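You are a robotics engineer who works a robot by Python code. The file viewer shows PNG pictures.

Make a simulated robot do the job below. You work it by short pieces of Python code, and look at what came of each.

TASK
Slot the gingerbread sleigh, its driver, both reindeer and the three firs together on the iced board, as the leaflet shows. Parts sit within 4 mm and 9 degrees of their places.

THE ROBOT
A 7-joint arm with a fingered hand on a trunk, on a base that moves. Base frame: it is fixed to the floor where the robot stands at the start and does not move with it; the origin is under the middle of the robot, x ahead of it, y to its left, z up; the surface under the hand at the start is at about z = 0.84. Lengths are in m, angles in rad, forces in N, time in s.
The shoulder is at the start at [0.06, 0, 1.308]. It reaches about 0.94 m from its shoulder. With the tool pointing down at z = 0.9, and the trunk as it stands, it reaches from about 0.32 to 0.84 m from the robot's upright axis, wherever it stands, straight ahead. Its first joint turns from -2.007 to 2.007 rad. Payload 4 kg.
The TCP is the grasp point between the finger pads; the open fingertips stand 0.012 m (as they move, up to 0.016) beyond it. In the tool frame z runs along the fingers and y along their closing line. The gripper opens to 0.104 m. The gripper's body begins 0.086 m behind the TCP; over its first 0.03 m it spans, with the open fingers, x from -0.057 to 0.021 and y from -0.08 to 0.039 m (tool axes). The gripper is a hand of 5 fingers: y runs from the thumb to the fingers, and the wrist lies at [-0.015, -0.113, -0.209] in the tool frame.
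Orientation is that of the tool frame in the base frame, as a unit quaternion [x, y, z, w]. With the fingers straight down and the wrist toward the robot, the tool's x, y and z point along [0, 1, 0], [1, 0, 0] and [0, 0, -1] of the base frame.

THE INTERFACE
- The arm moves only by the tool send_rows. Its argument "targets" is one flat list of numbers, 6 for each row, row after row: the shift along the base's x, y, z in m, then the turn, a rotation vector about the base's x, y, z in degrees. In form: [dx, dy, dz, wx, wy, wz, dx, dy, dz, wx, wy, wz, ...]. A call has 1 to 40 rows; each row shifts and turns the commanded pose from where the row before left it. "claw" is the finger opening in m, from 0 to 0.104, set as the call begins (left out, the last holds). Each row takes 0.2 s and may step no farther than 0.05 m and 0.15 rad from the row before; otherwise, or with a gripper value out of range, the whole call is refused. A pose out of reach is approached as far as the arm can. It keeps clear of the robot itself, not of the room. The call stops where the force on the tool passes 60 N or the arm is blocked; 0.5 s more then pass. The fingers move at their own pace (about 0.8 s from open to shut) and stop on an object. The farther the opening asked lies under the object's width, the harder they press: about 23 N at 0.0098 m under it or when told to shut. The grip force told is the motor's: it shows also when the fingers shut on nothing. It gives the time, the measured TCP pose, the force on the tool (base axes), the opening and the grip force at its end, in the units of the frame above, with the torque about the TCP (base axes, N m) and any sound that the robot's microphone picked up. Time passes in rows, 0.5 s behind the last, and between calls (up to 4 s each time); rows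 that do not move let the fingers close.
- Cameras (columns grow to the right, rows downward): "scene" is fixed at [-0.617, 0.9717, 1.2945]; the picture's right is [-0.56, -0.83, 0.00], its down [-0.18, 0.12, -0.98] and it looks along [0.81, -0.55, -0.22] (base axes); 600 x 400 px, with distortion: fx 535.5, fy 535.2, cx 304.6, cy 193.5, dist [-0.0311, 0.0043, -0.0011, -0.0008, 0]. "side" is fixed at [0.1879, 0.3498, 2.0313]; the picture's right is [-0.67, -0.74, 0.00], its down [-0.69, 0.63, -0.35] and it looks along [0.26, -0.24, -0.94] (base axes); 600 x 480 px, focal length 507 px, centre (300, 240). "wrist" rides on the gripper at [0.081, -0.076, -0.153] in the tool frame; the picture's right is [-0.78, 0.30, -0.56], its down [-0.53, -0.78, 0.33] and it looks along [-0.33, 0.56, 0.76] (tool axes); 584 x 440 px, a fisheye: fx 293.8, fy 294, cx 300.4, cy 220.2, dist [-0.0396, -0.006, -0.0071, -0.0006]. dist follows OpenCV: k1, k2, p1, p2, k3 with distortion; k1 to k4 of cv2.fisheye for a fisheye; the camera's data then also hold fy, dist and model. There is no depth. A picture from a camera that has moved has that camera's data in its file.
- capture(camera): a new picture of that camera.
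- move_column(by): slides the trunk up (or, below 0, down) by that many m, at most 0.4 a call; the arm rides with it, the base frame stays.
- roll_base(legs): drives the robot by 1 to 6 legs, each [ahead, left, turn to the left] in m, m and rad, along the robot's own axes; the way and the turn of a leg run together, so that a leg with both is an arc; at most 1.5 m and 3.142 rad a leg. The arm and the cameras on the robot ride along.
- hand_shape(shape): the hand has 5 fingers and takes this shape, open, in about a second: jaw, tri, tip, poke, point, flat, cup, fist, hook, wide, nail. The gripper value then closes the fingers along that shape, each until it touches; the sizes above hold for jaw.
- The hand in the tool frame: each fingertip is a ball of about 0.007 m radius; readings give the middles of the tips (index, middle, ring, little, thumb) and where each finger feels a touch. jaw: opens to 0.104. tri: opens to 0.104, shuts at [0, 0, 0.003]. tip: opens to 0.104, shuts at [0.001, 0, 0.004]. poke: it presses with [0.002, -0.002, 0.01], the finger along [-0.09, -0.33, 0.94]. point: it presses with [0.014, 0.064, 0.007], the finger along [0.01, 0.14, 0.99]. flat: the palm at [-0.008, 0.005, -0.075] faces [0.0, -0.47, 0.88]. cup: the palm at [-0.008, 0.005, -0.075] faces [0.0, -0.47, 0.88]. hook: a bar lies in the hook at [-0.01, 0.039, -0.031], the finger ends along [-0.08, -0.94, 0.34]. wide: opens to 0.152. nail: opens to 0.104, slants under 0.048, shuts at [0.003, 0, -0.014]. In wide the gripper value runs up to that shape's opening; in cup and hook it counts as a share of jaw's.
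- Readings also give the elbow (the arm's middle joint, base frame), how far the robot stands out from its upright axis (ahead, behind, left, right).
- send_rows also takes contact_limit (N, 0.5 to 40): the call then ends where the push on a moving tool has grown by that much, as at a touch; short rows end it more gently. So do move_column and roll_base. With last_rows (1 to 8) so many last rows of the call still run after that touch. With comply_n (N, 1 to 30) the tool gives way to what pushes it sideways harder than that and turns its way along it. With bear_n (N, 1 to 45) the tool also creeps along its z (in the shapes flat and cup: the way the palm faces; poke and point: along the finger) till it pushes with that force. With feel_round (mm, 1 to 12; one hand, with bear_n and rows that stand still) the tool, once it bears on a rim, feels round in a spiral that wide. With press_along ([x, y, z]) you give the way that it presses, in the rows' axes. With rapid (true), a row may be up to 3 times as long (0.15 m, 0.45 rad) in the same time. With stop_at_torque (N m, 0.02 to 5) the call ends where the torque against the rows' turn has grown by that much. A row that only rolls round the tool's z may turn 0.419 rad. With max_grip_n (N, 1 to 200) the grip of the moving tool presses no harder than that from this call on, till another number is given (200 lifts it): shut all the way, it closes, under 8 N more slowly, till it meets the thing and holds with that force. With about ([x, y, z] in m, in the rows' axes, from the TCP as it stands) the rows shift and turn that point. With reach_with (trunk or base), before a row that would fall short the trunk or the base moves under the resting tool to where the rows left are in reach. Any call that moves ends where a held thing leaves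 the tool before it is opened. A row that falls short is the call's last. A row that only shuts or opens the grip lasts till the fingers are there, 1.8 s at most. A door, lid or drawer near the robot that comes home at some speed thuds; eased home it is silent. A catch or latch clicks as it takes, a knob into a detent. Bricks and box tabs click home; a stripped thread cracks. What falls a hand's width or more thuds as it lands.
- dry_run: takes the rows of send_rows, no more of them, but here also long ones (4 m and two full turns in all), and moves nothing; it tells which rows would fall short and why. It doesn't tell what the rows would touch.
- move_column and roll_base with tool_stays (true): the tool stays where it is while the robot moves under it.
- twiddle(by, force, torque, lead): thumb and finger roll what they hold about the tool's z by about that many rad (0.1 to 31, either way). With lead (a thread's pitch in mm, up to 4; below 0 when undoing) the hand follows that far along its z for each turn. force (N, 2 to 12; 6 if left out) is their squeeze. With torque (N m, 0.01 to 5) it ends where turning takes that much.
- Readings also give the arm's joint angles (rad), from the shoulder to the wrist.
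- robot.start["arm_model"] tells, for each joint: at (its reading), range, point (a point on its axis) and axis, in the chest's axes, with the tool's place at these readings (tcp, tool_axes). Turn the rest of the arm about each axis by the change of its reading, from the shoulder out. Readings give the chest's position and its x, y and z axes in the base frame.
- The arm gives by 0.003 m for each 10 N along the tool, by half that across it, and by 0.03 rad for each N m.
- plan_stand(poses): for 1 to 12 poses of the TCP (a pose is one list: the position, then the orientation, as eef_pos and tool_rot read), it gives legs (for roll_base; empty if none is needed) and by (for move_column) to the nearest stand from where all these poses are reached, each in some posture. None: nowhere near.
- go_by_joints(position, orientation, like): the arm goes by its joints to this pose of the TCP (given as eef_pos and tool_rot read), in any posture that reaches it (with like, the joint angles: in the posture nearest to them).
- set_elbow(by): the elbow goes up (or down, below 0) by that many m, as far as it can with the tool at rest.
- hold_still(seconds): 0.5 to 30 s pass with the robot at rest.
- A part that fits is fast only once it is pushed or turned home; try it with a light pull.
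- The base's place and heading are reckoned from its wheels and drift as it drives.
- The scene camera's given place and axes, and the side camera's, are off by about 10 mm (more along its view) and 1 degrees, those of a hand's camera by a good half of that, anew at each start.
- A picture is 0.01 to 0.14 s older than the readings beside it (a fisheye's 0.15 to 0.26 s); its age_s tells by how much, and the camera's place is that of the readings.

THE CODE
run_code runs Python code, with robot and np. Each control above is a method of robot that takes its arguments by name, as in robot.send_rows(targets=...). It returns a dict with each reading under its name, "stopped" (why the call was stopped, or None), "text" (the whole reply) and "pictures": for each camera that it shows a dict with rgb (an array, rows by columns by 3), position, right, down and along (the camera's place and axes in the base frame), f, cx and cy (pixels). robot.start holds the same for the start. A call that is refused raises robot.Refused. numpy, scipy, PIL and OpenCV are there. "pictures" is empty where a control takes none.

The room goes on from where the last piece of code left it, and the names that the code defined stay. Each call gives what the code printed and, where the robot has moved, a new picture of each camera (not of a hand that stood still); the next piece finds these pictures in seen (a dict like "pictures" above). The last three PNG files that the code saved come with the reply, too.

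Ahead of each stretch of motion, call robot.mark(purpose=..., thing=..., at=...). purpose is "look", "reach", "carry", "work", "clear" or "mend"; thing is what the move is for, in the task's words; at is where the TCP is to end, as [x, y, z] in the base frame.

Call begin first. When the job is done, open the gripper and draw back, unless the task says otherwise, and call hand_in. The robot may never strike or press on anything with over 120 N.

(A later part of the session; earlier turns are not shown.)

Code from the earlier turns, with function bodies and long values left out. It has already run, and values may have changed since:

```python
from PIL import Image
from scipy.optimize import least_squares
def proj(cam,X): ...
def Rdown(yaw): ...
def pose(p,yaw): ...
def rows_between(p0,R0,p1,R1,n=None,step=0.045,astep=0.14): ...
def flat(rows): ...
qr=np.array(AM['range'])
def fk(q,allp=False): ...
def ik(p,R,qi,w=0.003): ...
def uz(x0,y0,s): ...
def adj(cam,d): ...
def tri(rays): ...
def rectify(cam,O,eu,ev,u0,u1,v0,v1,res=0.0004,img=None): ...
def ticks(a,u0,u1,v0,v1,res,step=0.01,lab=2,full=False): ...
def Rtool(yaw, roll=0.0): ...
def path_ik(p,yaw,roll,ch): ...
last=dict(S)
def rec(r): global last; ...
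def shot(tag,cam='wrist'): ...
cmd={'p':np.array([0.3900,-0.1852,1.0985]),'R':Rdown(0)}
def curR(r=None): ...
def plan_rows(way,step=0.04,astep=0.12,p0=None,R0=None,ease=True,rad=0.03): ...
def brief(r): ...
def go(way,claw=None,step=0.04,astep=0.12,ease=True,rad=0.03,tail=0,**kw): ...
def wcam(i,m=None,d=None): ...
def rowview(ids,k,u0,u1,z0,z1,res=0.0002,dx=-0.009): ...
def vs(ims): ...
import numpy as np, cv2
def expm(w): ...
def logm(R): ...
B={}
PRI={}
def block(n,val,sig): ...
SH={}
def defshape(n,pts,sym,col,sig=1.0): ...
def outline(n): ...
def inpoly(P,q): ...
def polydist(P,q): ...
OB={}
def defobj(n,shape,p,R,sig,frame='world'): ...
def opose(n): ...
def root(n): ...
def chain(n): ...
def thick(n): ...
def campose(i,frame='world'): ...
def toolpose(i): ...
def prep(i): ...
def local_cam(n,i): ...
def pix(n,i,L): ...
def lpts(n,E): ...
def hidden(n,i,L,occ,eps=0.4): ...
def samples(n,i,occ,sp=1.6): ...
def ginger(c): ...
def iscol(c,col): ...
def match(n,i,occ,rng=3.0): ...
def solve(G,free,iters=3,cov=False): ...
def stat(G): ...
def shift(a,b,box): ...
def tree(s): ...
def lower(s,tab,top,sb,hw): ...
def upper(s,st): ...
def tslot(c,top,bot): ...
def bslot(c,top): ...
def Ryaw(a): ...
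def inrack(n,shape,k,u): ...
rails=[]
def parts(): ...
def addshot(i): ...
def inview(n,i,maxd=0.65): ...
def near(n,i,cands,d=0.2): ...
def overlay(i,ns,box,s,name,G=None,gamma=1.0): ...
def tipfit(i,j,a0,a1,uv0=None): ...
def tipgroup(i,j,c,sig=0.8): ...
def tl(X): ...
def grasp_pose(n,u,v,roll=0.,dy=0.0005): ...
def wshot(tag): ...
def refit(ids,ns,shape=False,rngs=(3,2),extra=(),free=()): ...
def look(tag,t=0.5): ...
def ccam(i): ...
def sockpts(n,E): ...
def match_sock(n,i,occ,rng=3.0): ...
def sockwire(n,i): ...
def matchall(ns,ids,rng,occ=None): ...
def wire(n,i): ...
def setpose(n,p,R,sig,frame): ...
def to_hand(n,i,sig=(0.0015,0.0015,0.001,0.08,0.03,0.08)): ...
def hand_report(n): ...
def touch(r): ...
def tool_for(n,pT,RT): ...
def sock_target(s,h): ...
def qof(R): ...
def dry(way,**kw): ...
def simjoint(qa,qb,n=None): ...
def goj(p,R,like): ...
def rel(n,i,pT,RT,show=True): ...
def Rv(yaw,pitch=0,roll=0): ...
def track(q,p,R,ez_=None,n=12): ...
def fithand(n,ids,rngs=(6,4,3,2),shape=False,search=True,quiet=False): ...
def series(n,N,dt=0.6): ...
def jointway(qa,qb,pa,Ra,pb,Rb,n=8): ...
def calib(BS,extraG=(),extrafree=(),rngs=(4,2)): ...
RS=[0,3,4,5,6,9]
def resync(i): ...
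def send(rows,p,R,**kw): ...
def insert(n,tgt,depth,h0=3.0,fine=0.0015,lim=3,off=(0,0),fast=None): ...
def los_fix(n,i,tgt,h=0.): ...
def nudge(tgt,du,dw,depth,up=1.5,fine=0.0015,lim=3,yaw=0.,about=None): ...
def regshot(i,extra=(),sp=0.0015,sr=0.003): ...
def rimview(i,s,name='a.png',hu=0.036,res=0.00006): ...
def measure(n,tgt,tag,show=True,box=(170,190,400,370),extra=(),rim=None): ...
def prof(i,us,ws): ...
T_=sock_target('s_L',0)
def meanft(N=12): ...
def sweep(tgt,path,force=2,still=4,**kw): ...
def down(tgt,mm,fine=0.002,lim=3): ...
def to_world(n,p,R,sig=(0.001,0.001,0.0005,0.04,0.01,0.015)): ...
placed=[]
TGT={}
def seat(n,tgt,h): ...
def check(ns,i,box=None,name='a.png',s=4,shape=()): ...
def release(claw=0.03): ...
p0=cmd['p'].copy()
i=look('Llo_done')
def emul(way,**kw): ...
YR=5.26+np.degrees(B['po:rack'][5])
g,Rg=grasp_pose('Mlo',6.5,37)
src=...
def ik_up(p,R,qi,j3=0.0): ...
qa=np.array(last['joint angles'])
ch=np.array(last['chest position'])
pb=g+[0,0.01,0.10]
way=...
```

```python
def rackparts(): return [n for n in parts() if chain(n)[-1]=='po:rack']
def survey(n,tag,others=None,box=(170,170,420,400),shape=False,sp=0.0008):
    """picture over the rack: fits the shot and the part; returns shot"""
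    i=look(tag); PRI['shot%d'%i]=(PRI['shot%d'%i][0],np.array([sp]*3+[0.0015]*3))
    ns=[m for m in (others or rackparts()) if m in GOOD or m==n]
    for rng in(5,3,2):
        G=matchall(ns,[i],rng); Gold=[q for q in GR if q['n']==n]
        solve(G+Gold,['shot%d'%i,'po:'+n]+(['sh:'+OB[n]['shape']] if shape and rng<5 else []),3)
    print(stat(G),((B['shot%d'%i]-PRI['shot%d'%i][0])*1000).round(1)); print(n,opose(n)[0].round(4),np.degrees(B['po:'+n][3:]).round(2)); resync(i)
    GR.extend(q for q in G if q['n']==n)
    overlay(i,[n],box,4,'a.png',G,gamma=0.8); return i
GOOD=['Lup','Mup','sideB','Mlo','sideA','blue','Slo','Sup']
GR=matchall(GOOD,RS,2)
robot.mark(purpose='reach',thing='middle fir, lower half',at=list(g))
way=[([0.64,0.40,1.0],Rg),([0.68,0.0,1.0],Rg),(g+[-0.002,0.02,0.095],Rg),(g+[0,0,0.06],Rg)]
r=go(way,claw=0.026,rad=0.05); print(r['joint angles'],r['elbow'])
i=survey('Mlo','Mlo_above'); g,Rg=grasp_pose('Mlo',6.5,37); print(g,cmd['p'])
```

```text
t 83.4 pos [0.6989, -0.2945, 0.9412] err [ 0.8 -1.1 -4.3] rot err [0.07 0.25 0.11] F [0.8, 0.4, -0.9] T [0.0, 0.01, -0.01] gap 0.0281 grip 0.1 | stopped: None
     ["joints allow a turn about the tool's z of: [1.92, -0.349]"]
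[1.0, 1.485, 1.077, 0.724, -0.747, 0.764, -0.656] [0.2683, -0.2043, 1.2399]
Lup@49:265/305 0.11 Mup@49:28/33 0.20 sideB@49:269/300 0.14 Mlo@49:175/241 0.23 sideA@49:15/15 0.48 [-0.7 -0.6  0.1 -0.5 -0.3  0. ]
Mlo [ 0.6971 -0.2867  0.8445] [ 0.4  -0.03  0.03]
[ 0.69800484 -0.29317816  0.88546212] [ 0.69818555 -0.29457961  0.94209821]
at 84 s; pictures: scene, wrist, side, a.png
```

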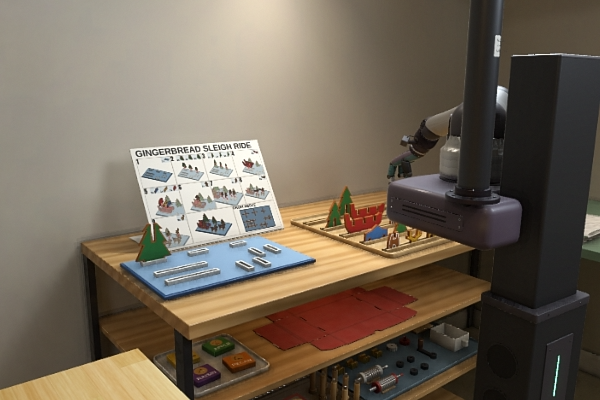

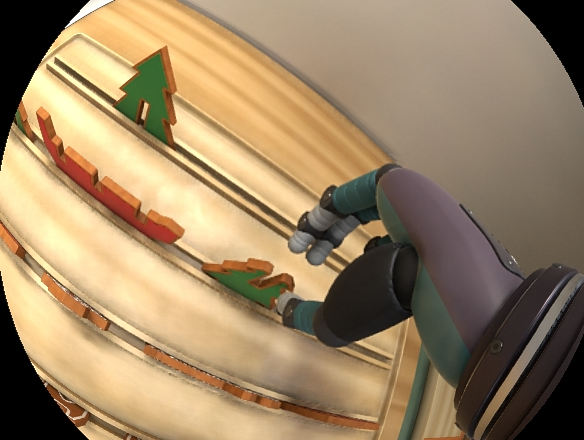

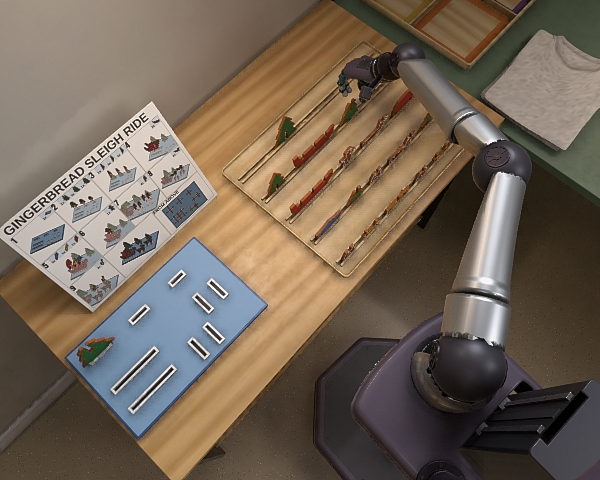

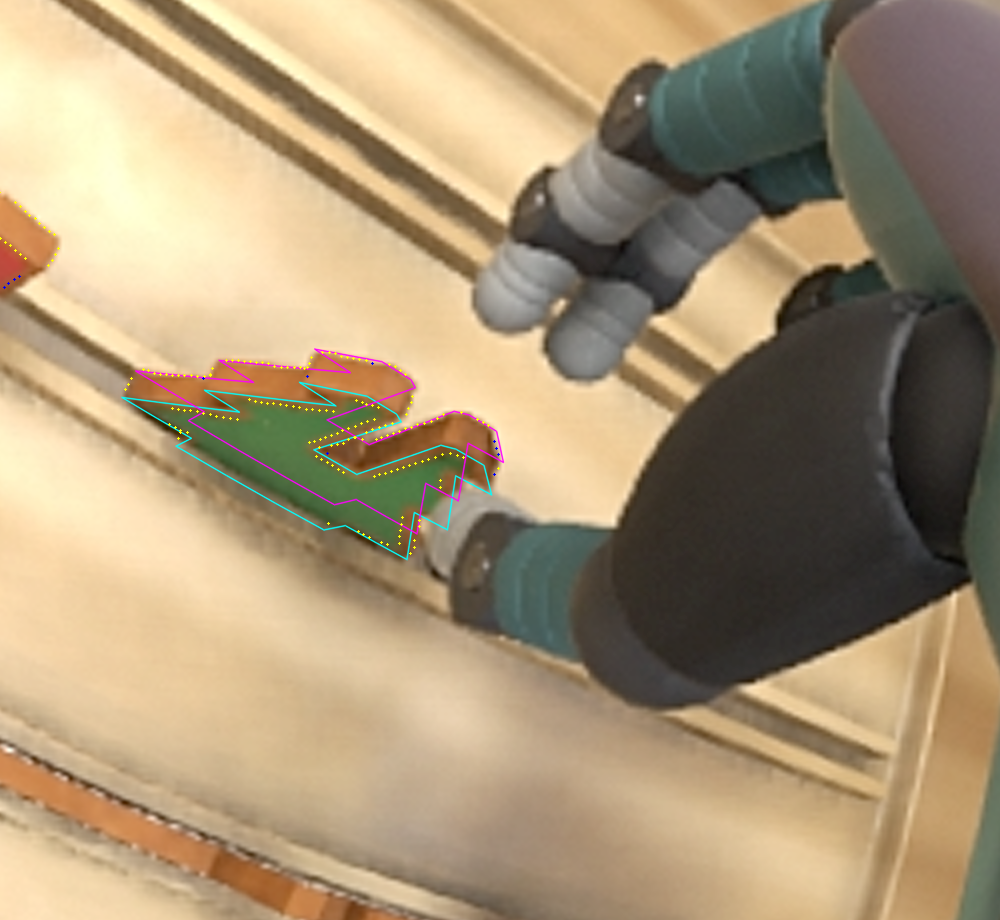

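```python
HS={}
def pick(n,g,Rg,force=6,lift=0.02):
    r=go([(g+[0,0,0.012],Rg),(g,Rg)],step=0.016)
    if r['stopped']: return None
    r=rec(robot.send_rows(targets=[0]*6,claw=0.0,max_grip_n=force)); brief(r)
    i=look(n+'_grip'); PRI['shot%d'%i]=(PRI['shot%d'%i][0],np.array([0.0008]*3+[0.0015]*3))
    ns=[m for m in rackparts() if m in GOOD and m!=n]
    for rng in(4,2):
        G=matchall(ns,[i],rng); solve(G,['shot%d'%i],3)
    resync(i); OB[n+'_r']=dict(OB[n]); B['po:'+n+'_r']=B['po:'+n].copy(); PRI['po:'+n+'_r']=PRI['po:'+n]; ghosts.append(n+'_r')
    to_hand(n,i); hand_report(n); HS[n]=opose(n)
    GR[:]=[q for q in GR if q['n']!=n]
    return i
ghosts=[]
def parts(): return [n for n in OB if SH[OB[n]['shape']]['col'] in('green','red','blue','yellow','brown') and n not in ghosts]
i=pick('Mlo',g,Rg)
if i is not None and touch(last):
    robot.mark(purpose='carry',thing='middle fir, lower half',at=[0.633,0.457,0.895])
    p0=cmd['p'].copy()
    go([(p0+[0,0,0.015],None),(p0+[0,0,0.06],None),(p0+[-0.015,0.05,0.115],None)],step=0.025)
    i=look('Mlo_up'); G=fithand('Mlo',[i]); print(touch(last)); overlay(i,['Mlo'],(195,195,385,335),5,'a.png',G,gamma=0.7)
```

```text
t 85.4 pos [0.6978, -0.2932, 0.888] err [-0.2 -0.   2.5] rot err [-0.24 -0.09 -0.29] F [-0.2, -0.7, 0.5] T [-0.01, -0.02, -0.01] gap 0.0281 grip 0.2 | stopped: None
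     ["joints allow a turn about the tool's z of: [1.92, -0.349]"]
t 87.1 pos [0.6979, -0.2931, 0.8879] err [-0.1  0.1  2.4] rot err [-0.24 -0.09 -0.29] F [0.7, -0.3, 0.1] T [-0.02, 0.0, 0.02] gap 0.0042 grip 5.7 | stopped: None
     ['mean force: [-0.1, -0.06, 0.37]', 'touch: [[0.0077, 0.0008, 0.004], [-0.0095, 0.0008, 0.004], -, -, [0.0004, -0.0059, 0.0016]]', "joints allow a turn about the tool's z of: [1.92, -0.349]"]
Mlo in tool p [ 6.33 -0.4  43.26] rot about u,w,v (deg) [0.31 0.3  0.35]
t 89.5 pos [0.6832, -0.2434, 1.0027] err [ 0.2 -0.6 -0.1] rot err [0.06 0.   0.03] F [0.3, 0.2, -1.5] T [0.01, -0.05, -0.01] gap 0.0023 grip 6.0 | stopped: None
     ['touch: [[0.0085, 0.0007, 0.004], [-0.0076, -0.0007, 0.0041], -, -, [0.0008, -0.0059, 0.0032]]', "joints allow a turn about the tool's z of: [2.269, -0.698]"]
Mlo in tool p [ 7.37 -1.53 45.26] rot about u,w,v (deg) [-0.24  2.18 -3.07]
    Mlo@51:247/325 0.31
['touch: [[0.0089, 0.0008, 0.0035], [-0.0085, 0.0001, 0.004], -, -, [-0.0001, -0.0059, 0.0029]]']
at 90 s; pictures: scene, wrist, side, a.png
```

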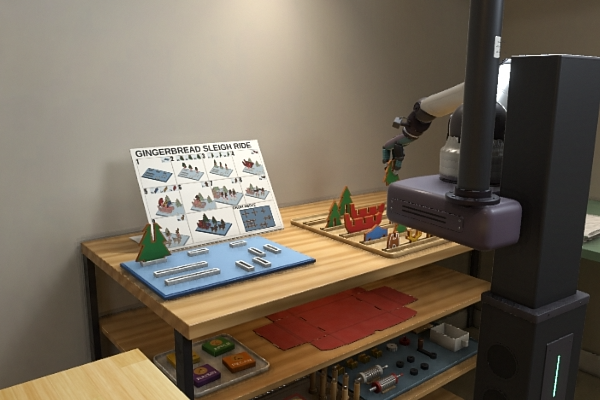

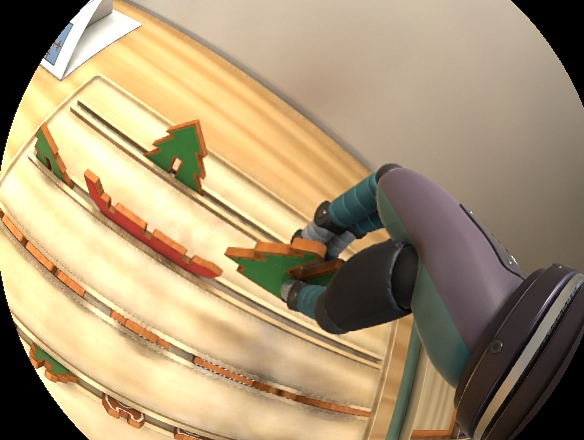

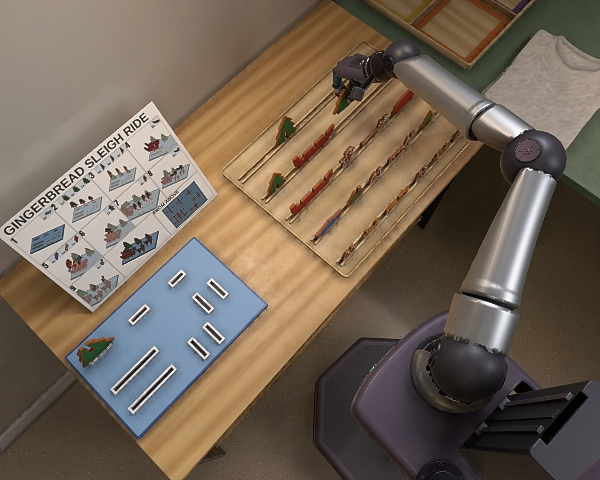

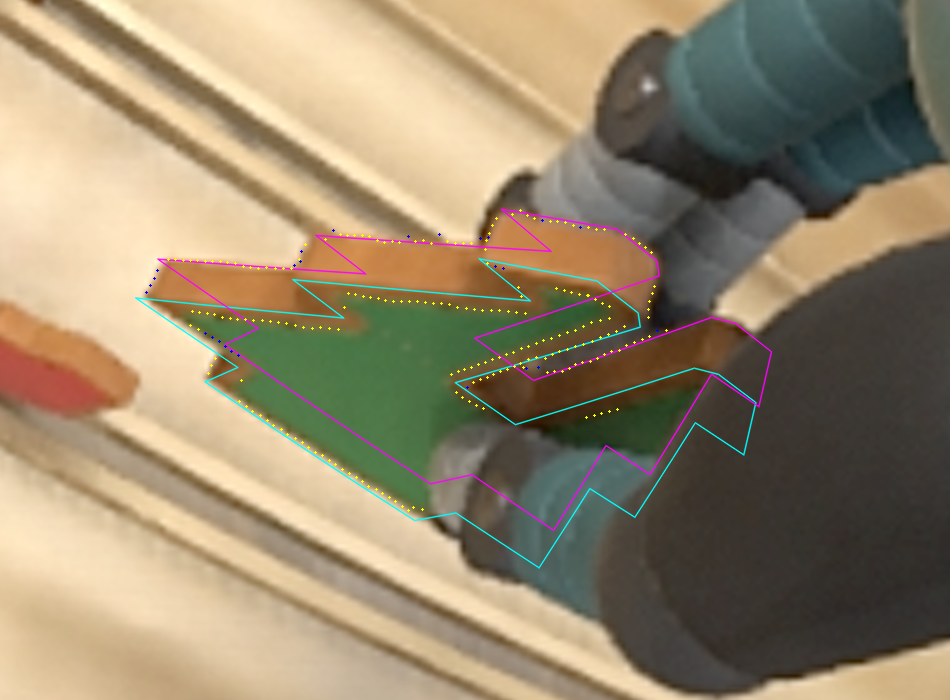

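```python
def refine(n,hs,rs,sig=1.5,rngs=(3,2,2)):
    sh='sh:'+OB[n]['shape']; PRI[sh][1][:]=np.where(PRI[sh][1]>0.01,sig,1e-3); gh=[]
    for i in hs:
        fithand(n,[i],quiet=True); m='%s_%d'%(n,i); defobj(m,OB[n]['shape'],*opose(n),PRI['po:'+n][1],'tool'); gh.append((m,i)); ghosts.append(m)
    for rng in rngs:
        G=[q for m,i in gh for q in matchall([m],[i],rng,occ=[m])]+matchall([n+'_r'],rs,rng,occ=[m for m in rackparts()]+rails+[n+'_r'])
        solve(G,[sh,'po:'+n+'_r']+['po:'+m for m,i in gh],3)
    print(stat(G)); print(B[sh].reshape(-1,2).round(1).tolist())
    setpose(n,*opose(gh[-1][0]),PRI['po:'+n][1],'tool'); hand_report(n)
    for m,i in gh: del OB[m]
refine('Mlo',[i],[0,3,49])
T_=sock_target('s_M',0); a,A=tool_for('Mlo',T_[0]+[0,0,0.014],T_[1])
way=[([0.66,0.10,1.005],A),(a+[0,-0.06,0.06],A),(a+[0,0,0.025],A),(a,A)]
emul(way+[(a-[0,0,0.025],A)],rad=0.05)
if dry(way+[(a-[0,0,0.025],A)],rad=0.05):
    r=go(way,rad=0.05); print(r['joint angles'])
    i,d,w=measure('Mlo',T_,'Mlo_hover',extra=placed)
```

```text
Mlo_51@51:245/324 0.18 Mlo_r@0:71/110 0.17 Mlo_r@3:42/59 0.15 Mlo_r@49:173/236 0.17
[[20.5, -0.0], [20.3, 12.6], [37.1, 12.3], [20.3, 42.8], [29.2, 43.2], [13.0, 70.2], [20.1, 71.2], [10.9, 81.6], [6.4, 82.0], [4.4, 80.5], [4.6, 46.3]]
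Mlo in tool p [ 6.86 -1.61 45.26] rot about u,w,v (deg) [-0.4   1.79 -3.29]
emul end [-0.72  1.13 -0.11  1.26 -0.9   0.32  1.35] lo [-0.7  0.7 -0.1  1.  -1.   0.1 -0.4] hi [ 1.1  1.3  1.1  1.7 -0.8  0.7  1.3]
dry: every row is in reach
t 95.2 pos [0.6342, 0.4577, 0.9219] err [-0.4 -0.4  0.1] rot err [ 0.48 -0.11 -0.15] F [-1.0, 0.8, 0.8] T [0.0, -0.03, 0.0] gap 0.0033 grip 6.0 | stopped: None
     ['touch: [[0.0091, 0.0009, 0.0039], [-0.0078, 0.0011, 0.0043], -, -, [-0.0008, -0.0058, 0.0031]]', "joints allow a turn about the tool's z of: [1.396, -1.92]"]
[-0.693, 1.068, -0.061, 1.283, -0.923, 0.353, 1.335]
Mlo in tool p [ 6.6  -3.09 43.5 ] rot about u,w,v (deg) [-2.49  1.15 -2.46]
    Mlo@52:253/331 0.15
    board fit 1486 0.14 [ 0.3  0.3 -0.1  2.6 -1.6 -0.8] tool [ 5.06  1.06 59.37]
REL Mlo offset u,w,v mm [-0.41 -1.9  15.7 ] rot deg [-1.9  -0.17  0.68]
at 96 s; pictures: scene, wrist, side, a.png
```

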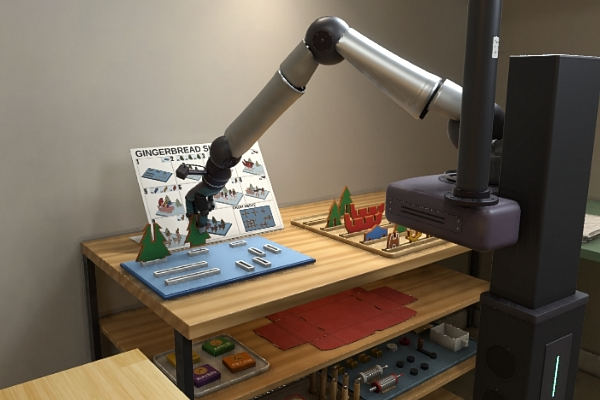

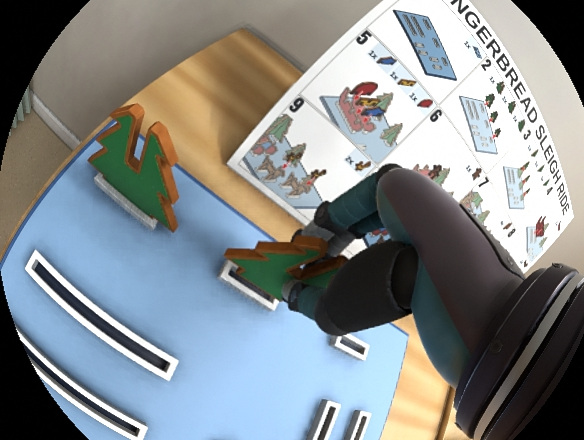

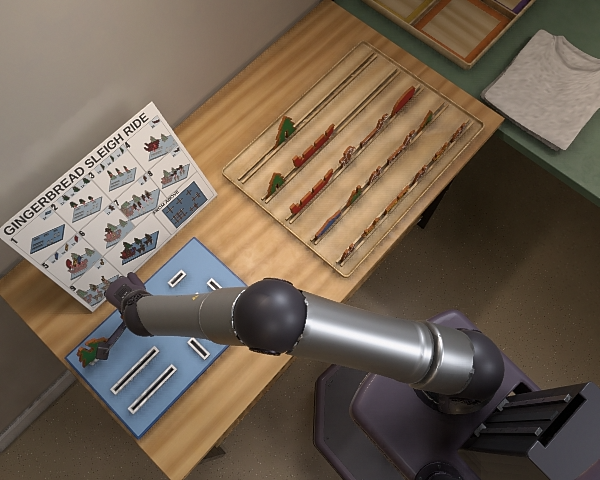

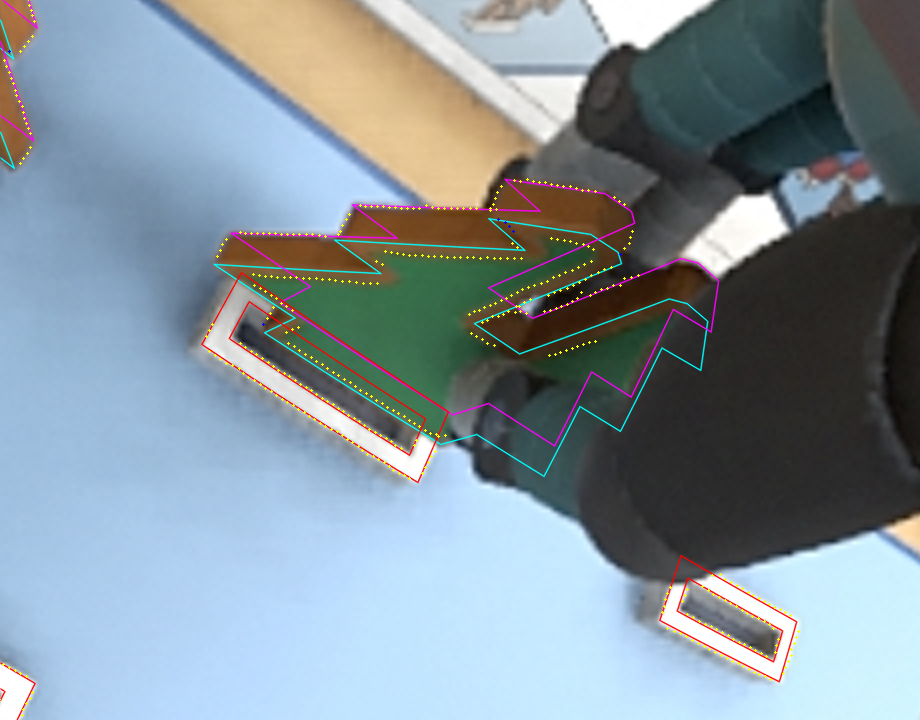

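```python
def approach(n,tgt,h,off=(0,0),step=0.006):
    a,A=tool_for(n,tgt[0]+tgt[1]@np.array([off[0],off[1],h])/1000,tgt[1]); return go([(a,A)],step=step,astep=0.04)
approach('Mlo',T_,5)
i,d,w=measure('Mlo',T_,'Mlo_near',extra=placed,show=False)
r=insert('Mlo',T_,11,h0=3.5)
i,d,w=measure('Mlo',T_,'Mlo_in',extra=placed); brief(last); rimview(i,'s_M','b.png');
```

```text
t 96.8 pos [0.6354, 0.4573, 0.9105] err [ 1.  -0.5 -0.6] rot err [-0.29  0.28  0.18] F [-0.2, 0.0, -0.2] T [0.0, 0.02, -0.01] gap 0.0033 grip 5.9 | stopped: None
     ['touch: [[0.0089, 0.0003, 0.005], [-0.0083, 0.0021, 0.0047], -, -, [-0.0017, -0.0052, 0.0034]]', "joints allow a turn about the tool's z of: [1.396, -2.094]"]
Mlo in tool p [ 6.6  -3.16 43.34] rot about u,w,v (deg) [-2.47  1.09 -2.49]
    Mlo@53:249/331 0.14
    board fit 1481 0.12 [ 0.5 -0.1  0.3  1.7 -0.  -0. ] tool [ 4.97  2.41 49.36]
REL Mlo offset u,w,v mm [-0.47  0.63  5.78] rot deg [-0.28 -0.31  0.16]
t 99.1 pos [0.6349, 0.4556, 0.9063] err [0. 0. 0.] rot err [-0.1   0.19  0.24] F [-0.2, 0.1, 1.9] T [-0.01, -0.01, 0.02] gap 0.0042 grip 5.9 | stopped: stopped in row 7: the force on the tool changed by as much as was asked; the commanded pose now lies on the row's line, as far along as the tool got
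     ['touch: [[0.0078, 0.0004, 0.0036], [-0.0083, 0.0004, 0.0041], -, -, [-0.0015, -0.0064, 0.003]]', "joints allow a turn about the tool's z of: [1.396, -0.698]", "stopped in row 7: the force on the tool changed by as much as was asked; the commanded pose now lies on the row's line, as far along as the tool got"]
Mlo in tool p [ 6.74 -3.66 42.66] rot about u,w,v (deg) [-3.07  1.5  -2.06]
    Mlo@54:254/335 0.14
    board fit 1499 0.17 [0.3 0.9 0.7 0.6 0.2 0.6] tool [ 5.83  1.37 44.52]
REL Mlo offset u,w,v mm [ 0.02 -0.76  1.62] rot deg [-0.66  0.4   0.6 ]
t 99.6 pos [0.6348, 0.4556, 0.9063] err [ 0.4 -2.  -0.6] rot err [-0.11  0.14  0.06] F [-0.4, -0.2, 2.7] T [-0.05, -0.05, 0.01] gap 0.0042 grip 6.2 | stopped: None
     ['mean force: [0.12, -0.03, 1.62]', 'touch: [[0.0085, 0.0006, 0.0031], [-0.0079, 0.0004, 0.0042], -, -, [-0.0007, -0.0062, 0.0033]]']
at 100 s; pictures: scene, wrist, side, a.png, b.png
```

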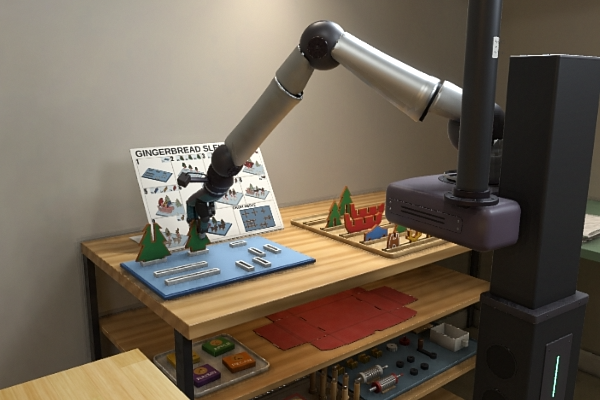

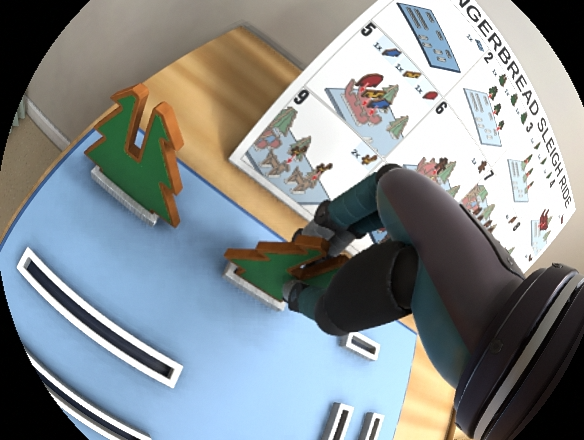

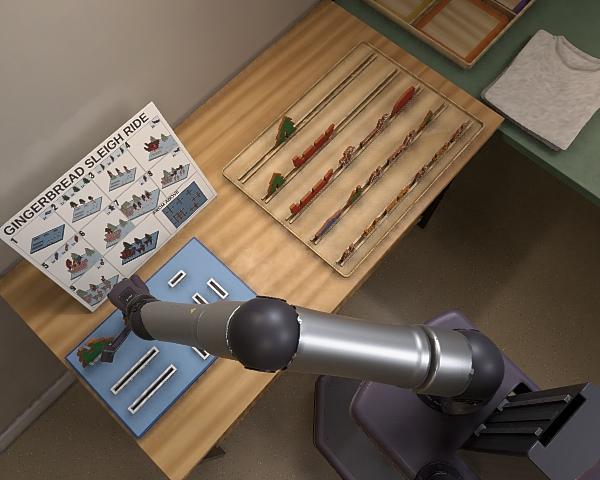

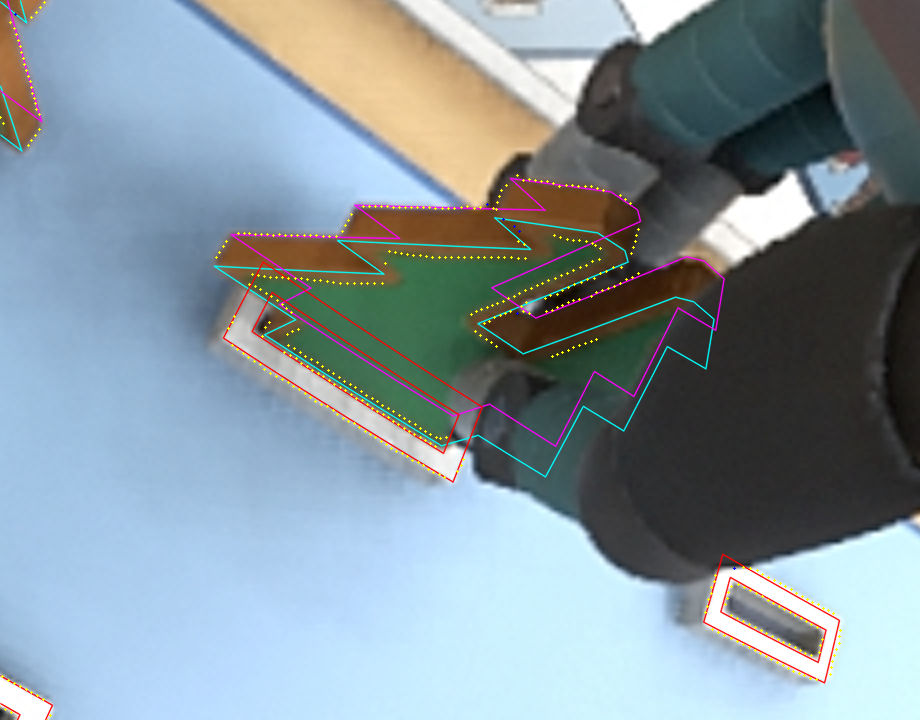

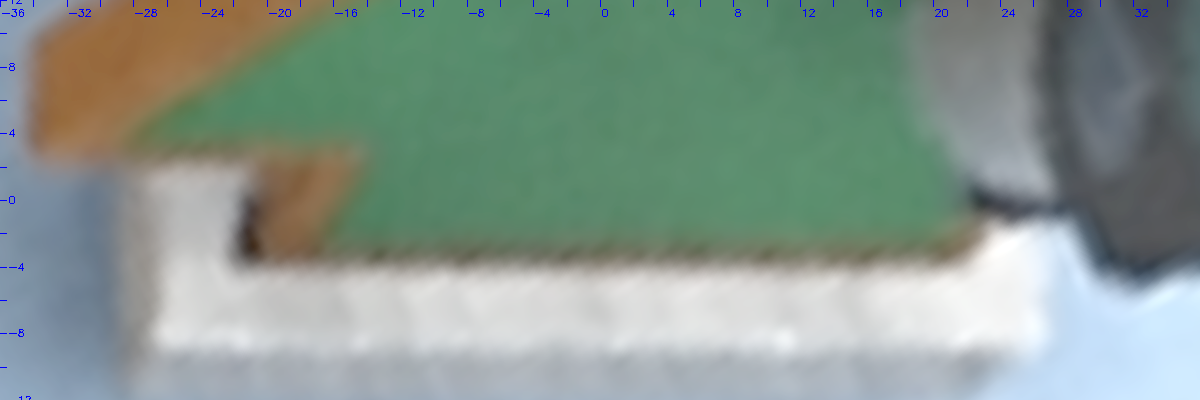

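```python
def toolh(i,tgt): return ((toolpose(i)[0]-tgt[0])@tgt[1])[2]*1000
z0=last['eef_pos'][2]
r=sweep(T_,[(-0.5,1.3,-0.5,6)],still=3); print('sank',1000*(z0-r['eef_pos'][2]))
if z0-r['eef_pos'][2]>0.0025:
    robot.mark(purpose='work',thing='middle fir, lower half: press home',at=list(cmd['p']-[0,0,0.006]))
    r=down(T_,12,lim=4); print('sank',1000*(z0-r['eef_pos'][2]))
i,d,w=measure('Mlo',T_,'Mlo_in',extra=placed); brief(last)
```

```text
t 101.5 pos [0.6359, 0.4578, 0.9064] err [0. 0. 0.] rot err [ 0.32 -0.08 -0.07] F [0.1, -0.5, 1.9] T [-0.02, 0.02, -0.02] gap 0.0043 grip 6.3 | stopped: None
     ['mean force: [0.44, -0.39, 1.82]', 'touch: [[0.0087, 0.0006, 0.0026], [-0.0088, 0.0001, 0.0046], -, -, [-0.0002, -0.006, 0.003]]', "joints allow a turn about the tool's z of: [1.396, -0.698]"]
sank -0.09999999999998899
Mlo in tool p [ 5.97 -4.65 42.9 ] rot about u,w,v (deg) [-4.62  0.37 -2.88]
    Mlo@55:255/343 0.16
    board fit 1473 0.16 [ 0.5  0.5 -0.1  0.4 -0.7 -0.6] tool [ 4.98  2.62 44.46]
REL Mlo offset u,w,v mm [-0.28 -0.25  1.3 ] rot deg [-1.95 -0.41 -0.75]
t 102.1 pos [0.6351, 0.459, 0.9063] err [-0.4  0.5 -0.5] rot err [-0.01  0.12 -0.08] F [0.1, -1.1, 0.5] T [0.0, 0.0, -0.04] gap 0.0042 grip 5.3 | stopped: None
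     ['mean force: [0.08, -0.32, 1.31]', 'touch: [[0.0086, 0.0013, 0.0035], [-0.009, -0.0008, 0.0038], -, -, [0.0008, -0.0062, 0.0039]]']
at 102 s; pictures: scene, wrist, side, a.png
```

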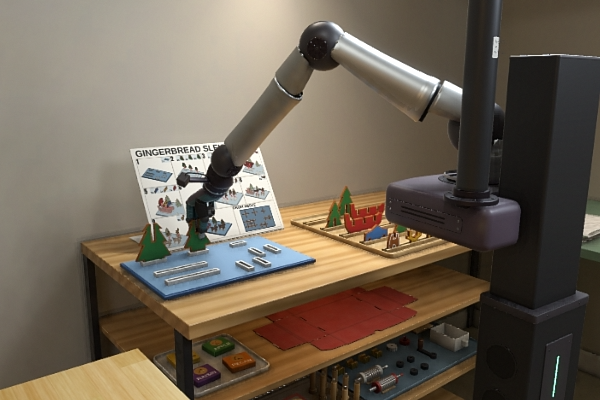

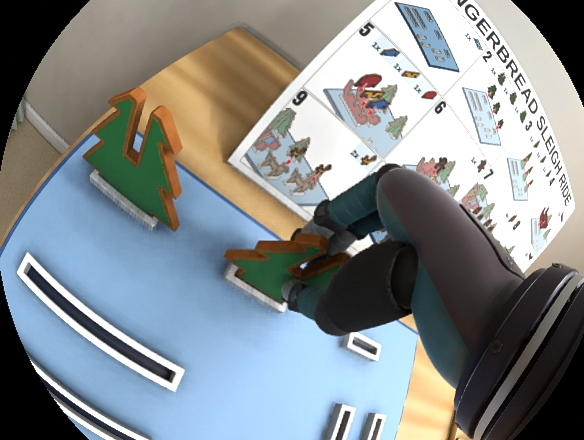

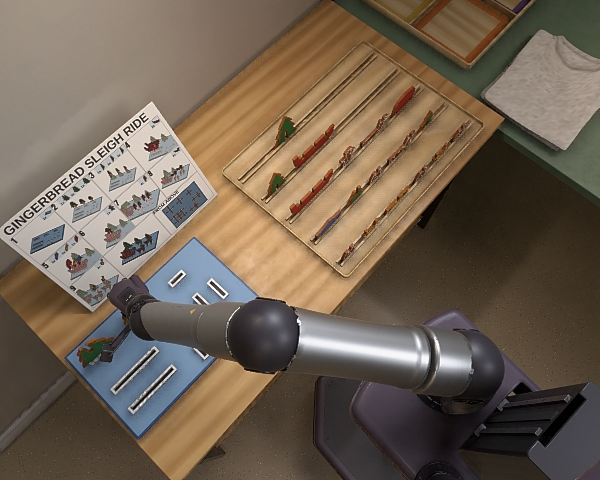

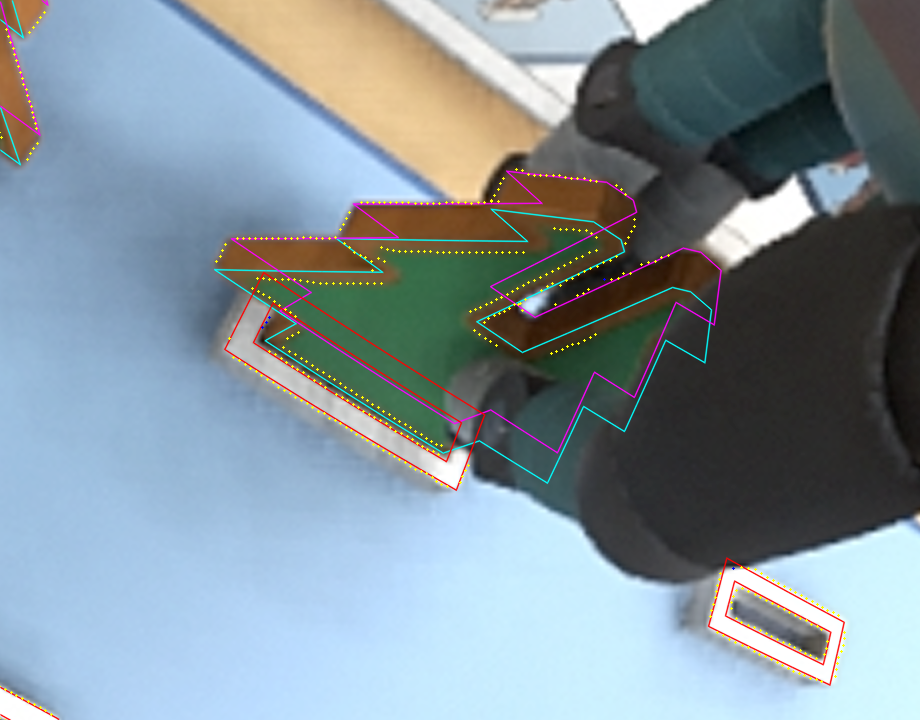

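```python
Image.fromarray(np.vstack([rimview(k,'s_M',None,hu=0.03,res=0.00005) for k in(53,54,55)])).save('a.png')
```

```text
at 102 s; pictures: a.png
```

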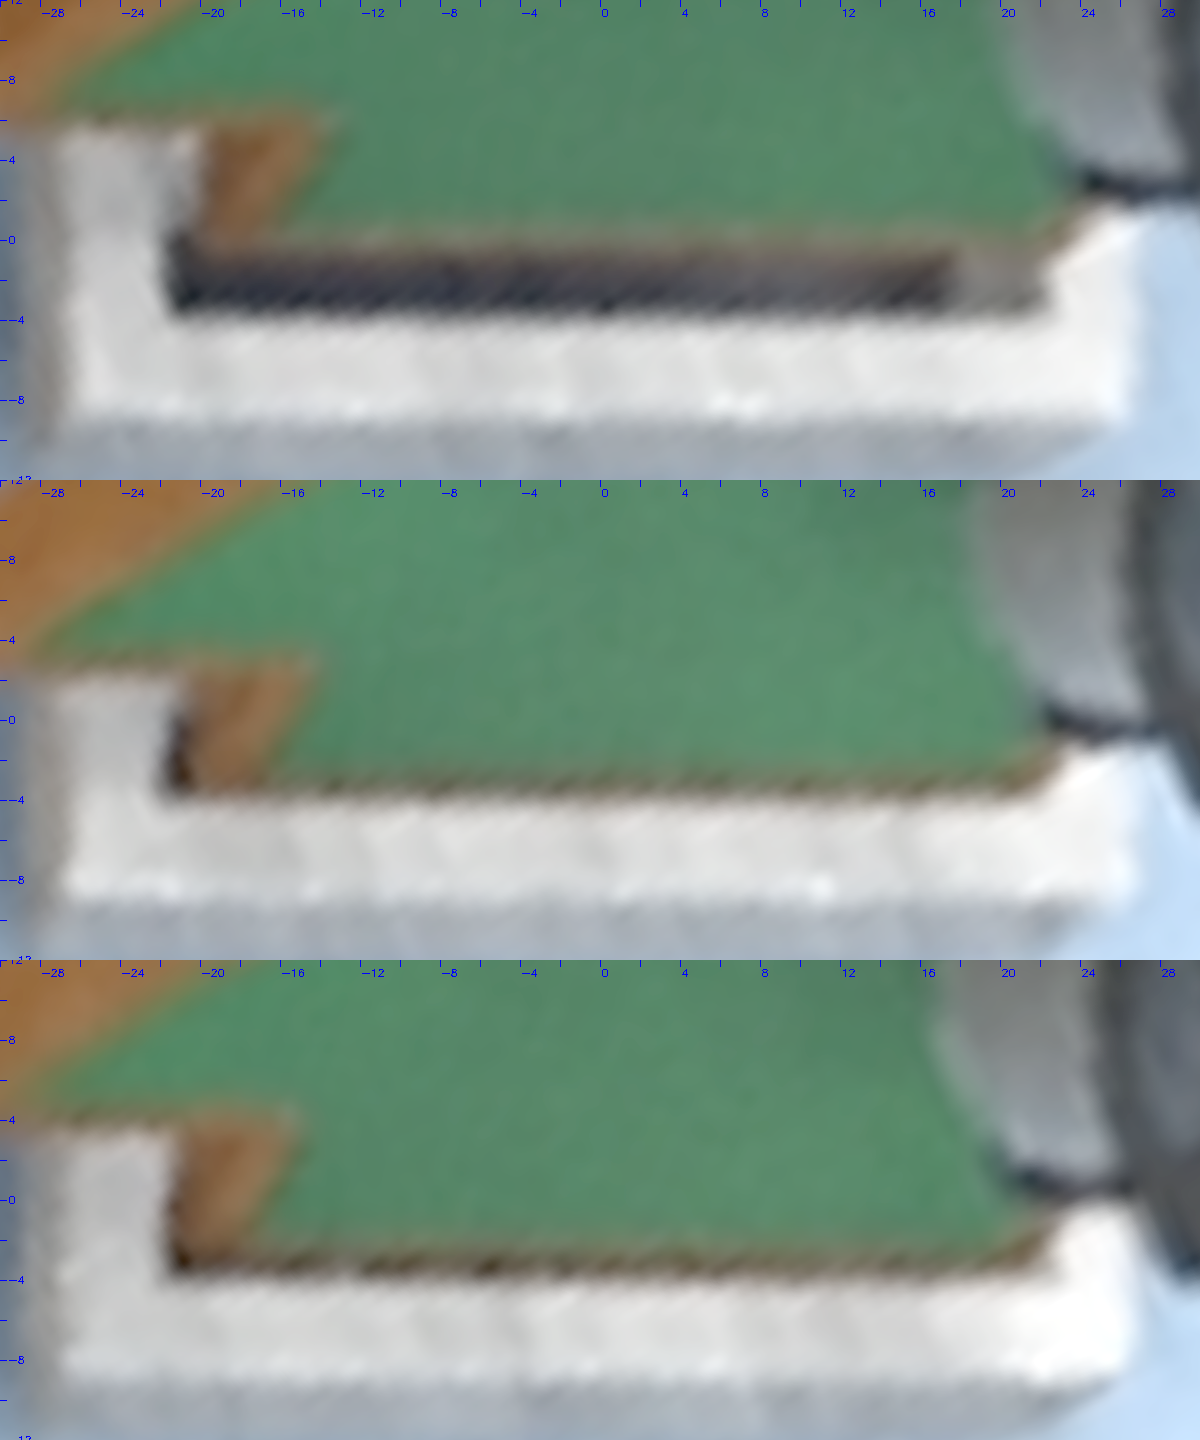

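```python
z0=last['eef_pos'][2]
r=sweep(T_,[(0.2,0.6,1.0,5)],force=1.3,still=4); print('sank',1000*(z0-r['eef_pos'][2]))
if z0-r['eef_pos'][2]>0.002:
    robot.mark(purpose='work',thing='middle fir, lower half: press home',at=list(cmd['p']-[0,0,0.006]))
    r=down(T_,13,lim=4); print('sank',1000*(z0-r['eef_pos'][2]))
i,d,w=measure('Mlo',T_,'Mlo_in',extra=placed,show=False); brief(last); rimview(i,'s_M','a.png',hu=0.03,res=0.00005);
```

```text
t 104.0 pos [0.6362, 0.4582, 0.9046] err [0. 0. 0.] rot err [-0.5  -0.08 -0.19] F [-1.2, -0.2, -0.3] T [-0.02, 0.03, 0.03] gap 0.0042 grip 6.2 | stopped: None
     ['mean force: [-0.16, 0.06, -0.05]', 'touch: [[0.009, 0.0008, 0.0036], [-0.009, -0.0006, 0.0038], -, -, [0.0002, -0.0062, 0.0029]]', "joints allow a turn about the tool's z of: [1.396, -0.698]"]
sank 1.7000000000000348
Mlo in tool p [ 7.   -4.67 42.92] rot about u,w,v (deg) [-4.62  1.6  -3.1 ]
    Mlo@56:262/343 0.15
    board fit 1476 0.19 [ 0.  -0.1  0.8  1.4 -1.   0.2] tool [ 5.23  3.43 42.66]
REL Mlo offset u,w,v mm [-0.72  0.43 -0.57] rot deg [-1.96  0.43 -0.1 ]
t 104.5 pos [0.6362, 0.4581, 0.9045] err [-0.2 -0.3 -0.5] rot err [-0.13 -0.02 -0.03] F [-0.6, -0.1, 0.4] T [-0.02, -0.02, 0.0] gap 0.0042 grip 5.9 | stopped: None
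     ['mean force: [0.11, 0.22, -0.21]', 'touch: [[0.0089, 0.0014, 0.0032], [-0.0092, 0.0006, 0.0032], -, -, [0.0006, -0.0064, 0.0032]]']
at 105 s; pictures: scene, wrist, side, a.png
```

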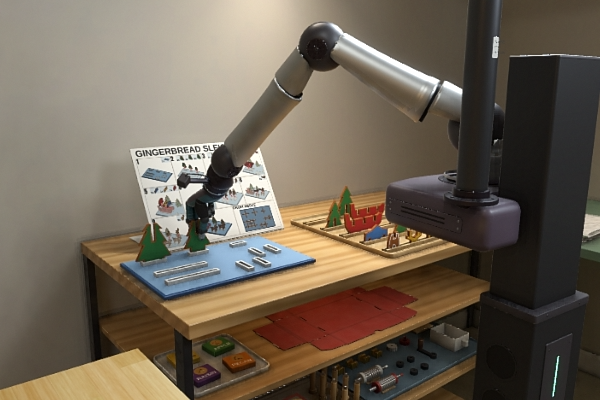

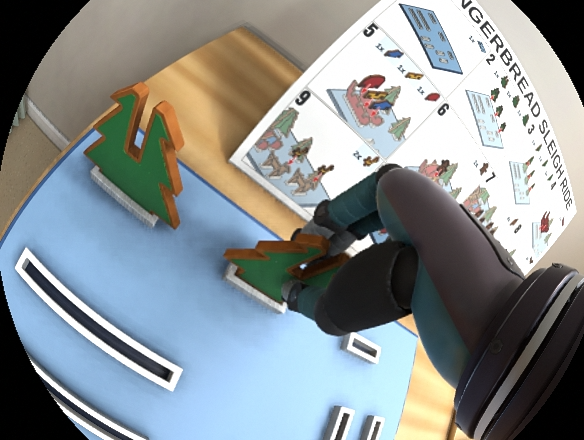

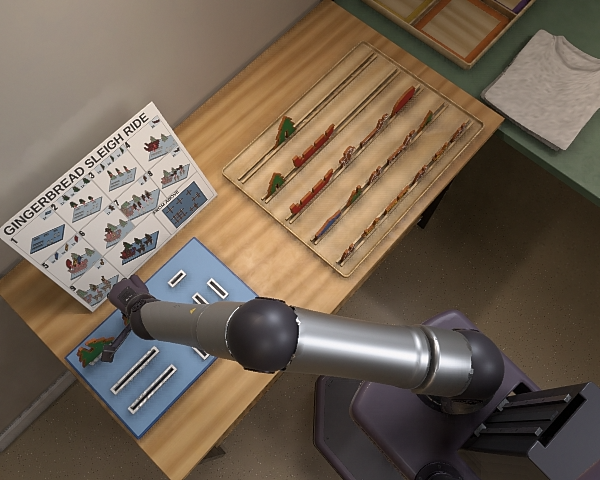

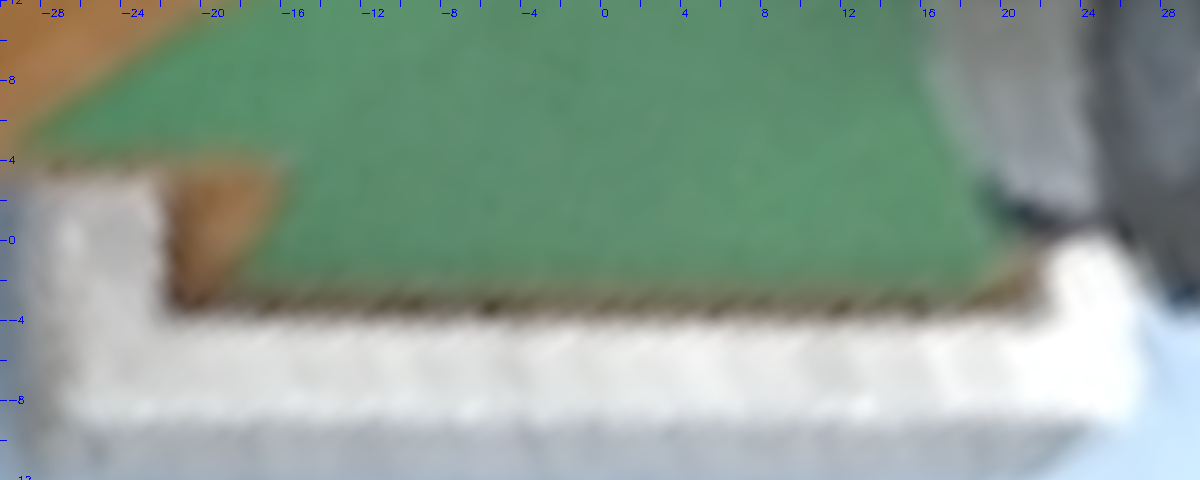

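```python
def home(n,tgt,mm,du=0,dw=0,rot=(0,0,0),lim=4,fine=0.002,nlat=4):
    """go on down by mm, with a small shift and turn (about the held part's origin) in the first rows"""
    RT=tgt[1]; z=RT[:,2]; k=max(nlat,int(np.ceil(mm/1000/fine))); rows=[]; p=cmd['p'].copy(); R=cmd['R'].copy(); c=p+R@opose(n)[0]
    for j in range(k):
        sh=-z*mm/1000/k; w=np.zeros(3)
        if j<nlat: w=RT@np.radians(rot)/nlat; sh=sh+RT@np.array([du,dw,0])/1000/nlat
        s2=sh+(expm(w)-np.eye(3))@(p-c); c=c+sh; p=p+s2; R=expm(w)@R; rows.append(list(s2)+list(np.degrees(w)))
    return send(rows,p,R,contact_limit=lim)
robot.mark(purpose='work',thing='middle fir, lower half: press home',at=list(cmd['p']-[0,0,0.008]))
r=home('Mlo',T_,13,du=0.3,dw=-1.0); print('sank',1000*(z0-r['eef_pos'][2]))
if z0-r['eef_pos'][2]>0.008:
    robot.mark(purpose='clear',thing='middle fir, lower half',at=list(cmd['p']+[0,0,0.07]))
    release(0.026); seat('Mlo',T_,-8.5)
    go([(cmd['p']+[0,0,0.07],None)],step=0.03)
    i=look('Mlo_done'); check(['Mlo'],i,(170,190,380,380)); resync(i)
```

```text
t 106.4 pos [0.6364, 0.4575, 0.8962] err [0. 0. 0.] rot err [-0.13 -0.02 -0.03] F [-0.4, -0.2, 1.8] T [-0.03, 0.0, -0.01] gap 0.0045 grip 6.2 | stopped: stopped in row 7: the force on the tool changed by as much as was asked; the commanded pose now lies on the row's line, as far along as the tool got
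     ['touch: [[0.0088, 0.0008, 0.0028], [-0.0086, 0.0004, 0.0034], -, -, [0.0002, -0.0055, 0.004]]', "joints allow a turn about the tool's z of: [1.396, -0.698]", "stopped in row 7: the force on the tool changed by as much as was asked; the commanded pose now lies on the row's line, as far along as the tool got"]
sank 10.099999999999998
t 107.9 pos [0.6357, 0.4578, 0.8958] err [-0.7  0.3 -0.4] rot err [-0.13 -0.03 -0.19] F [0.5, -0.2, -0.1] T [-0.01, 0.03, 0.03] gap 0.0278 grip 0.0 | stopped: None
     ['mean force: [-0.22, 0.07, 0.65]', "joints allow a turn about the tool's z of: [1.396, -0.698]"]
t 109.2 pos [0.6359, 0.4574, 0.966] err [-0.5 -0.1 -0.2] rot err [-0.13 -0.02 -0.03] F [-0.8, -0.8, 0.1] T [0.0, 0.02, -0.02] gap 0.0278 grip 0.0 | stopped: None
     ["joints allow a turn about the tool's z of: [1.396, -2.094]"]
PLACED Mlo offset [-0.33 -0.33  0.08] rot [-0.07  0.36 -0.89]
     Mlo@57:155/234 0.18
at 110 s; pictures: scene, wrist, side, a.png
```

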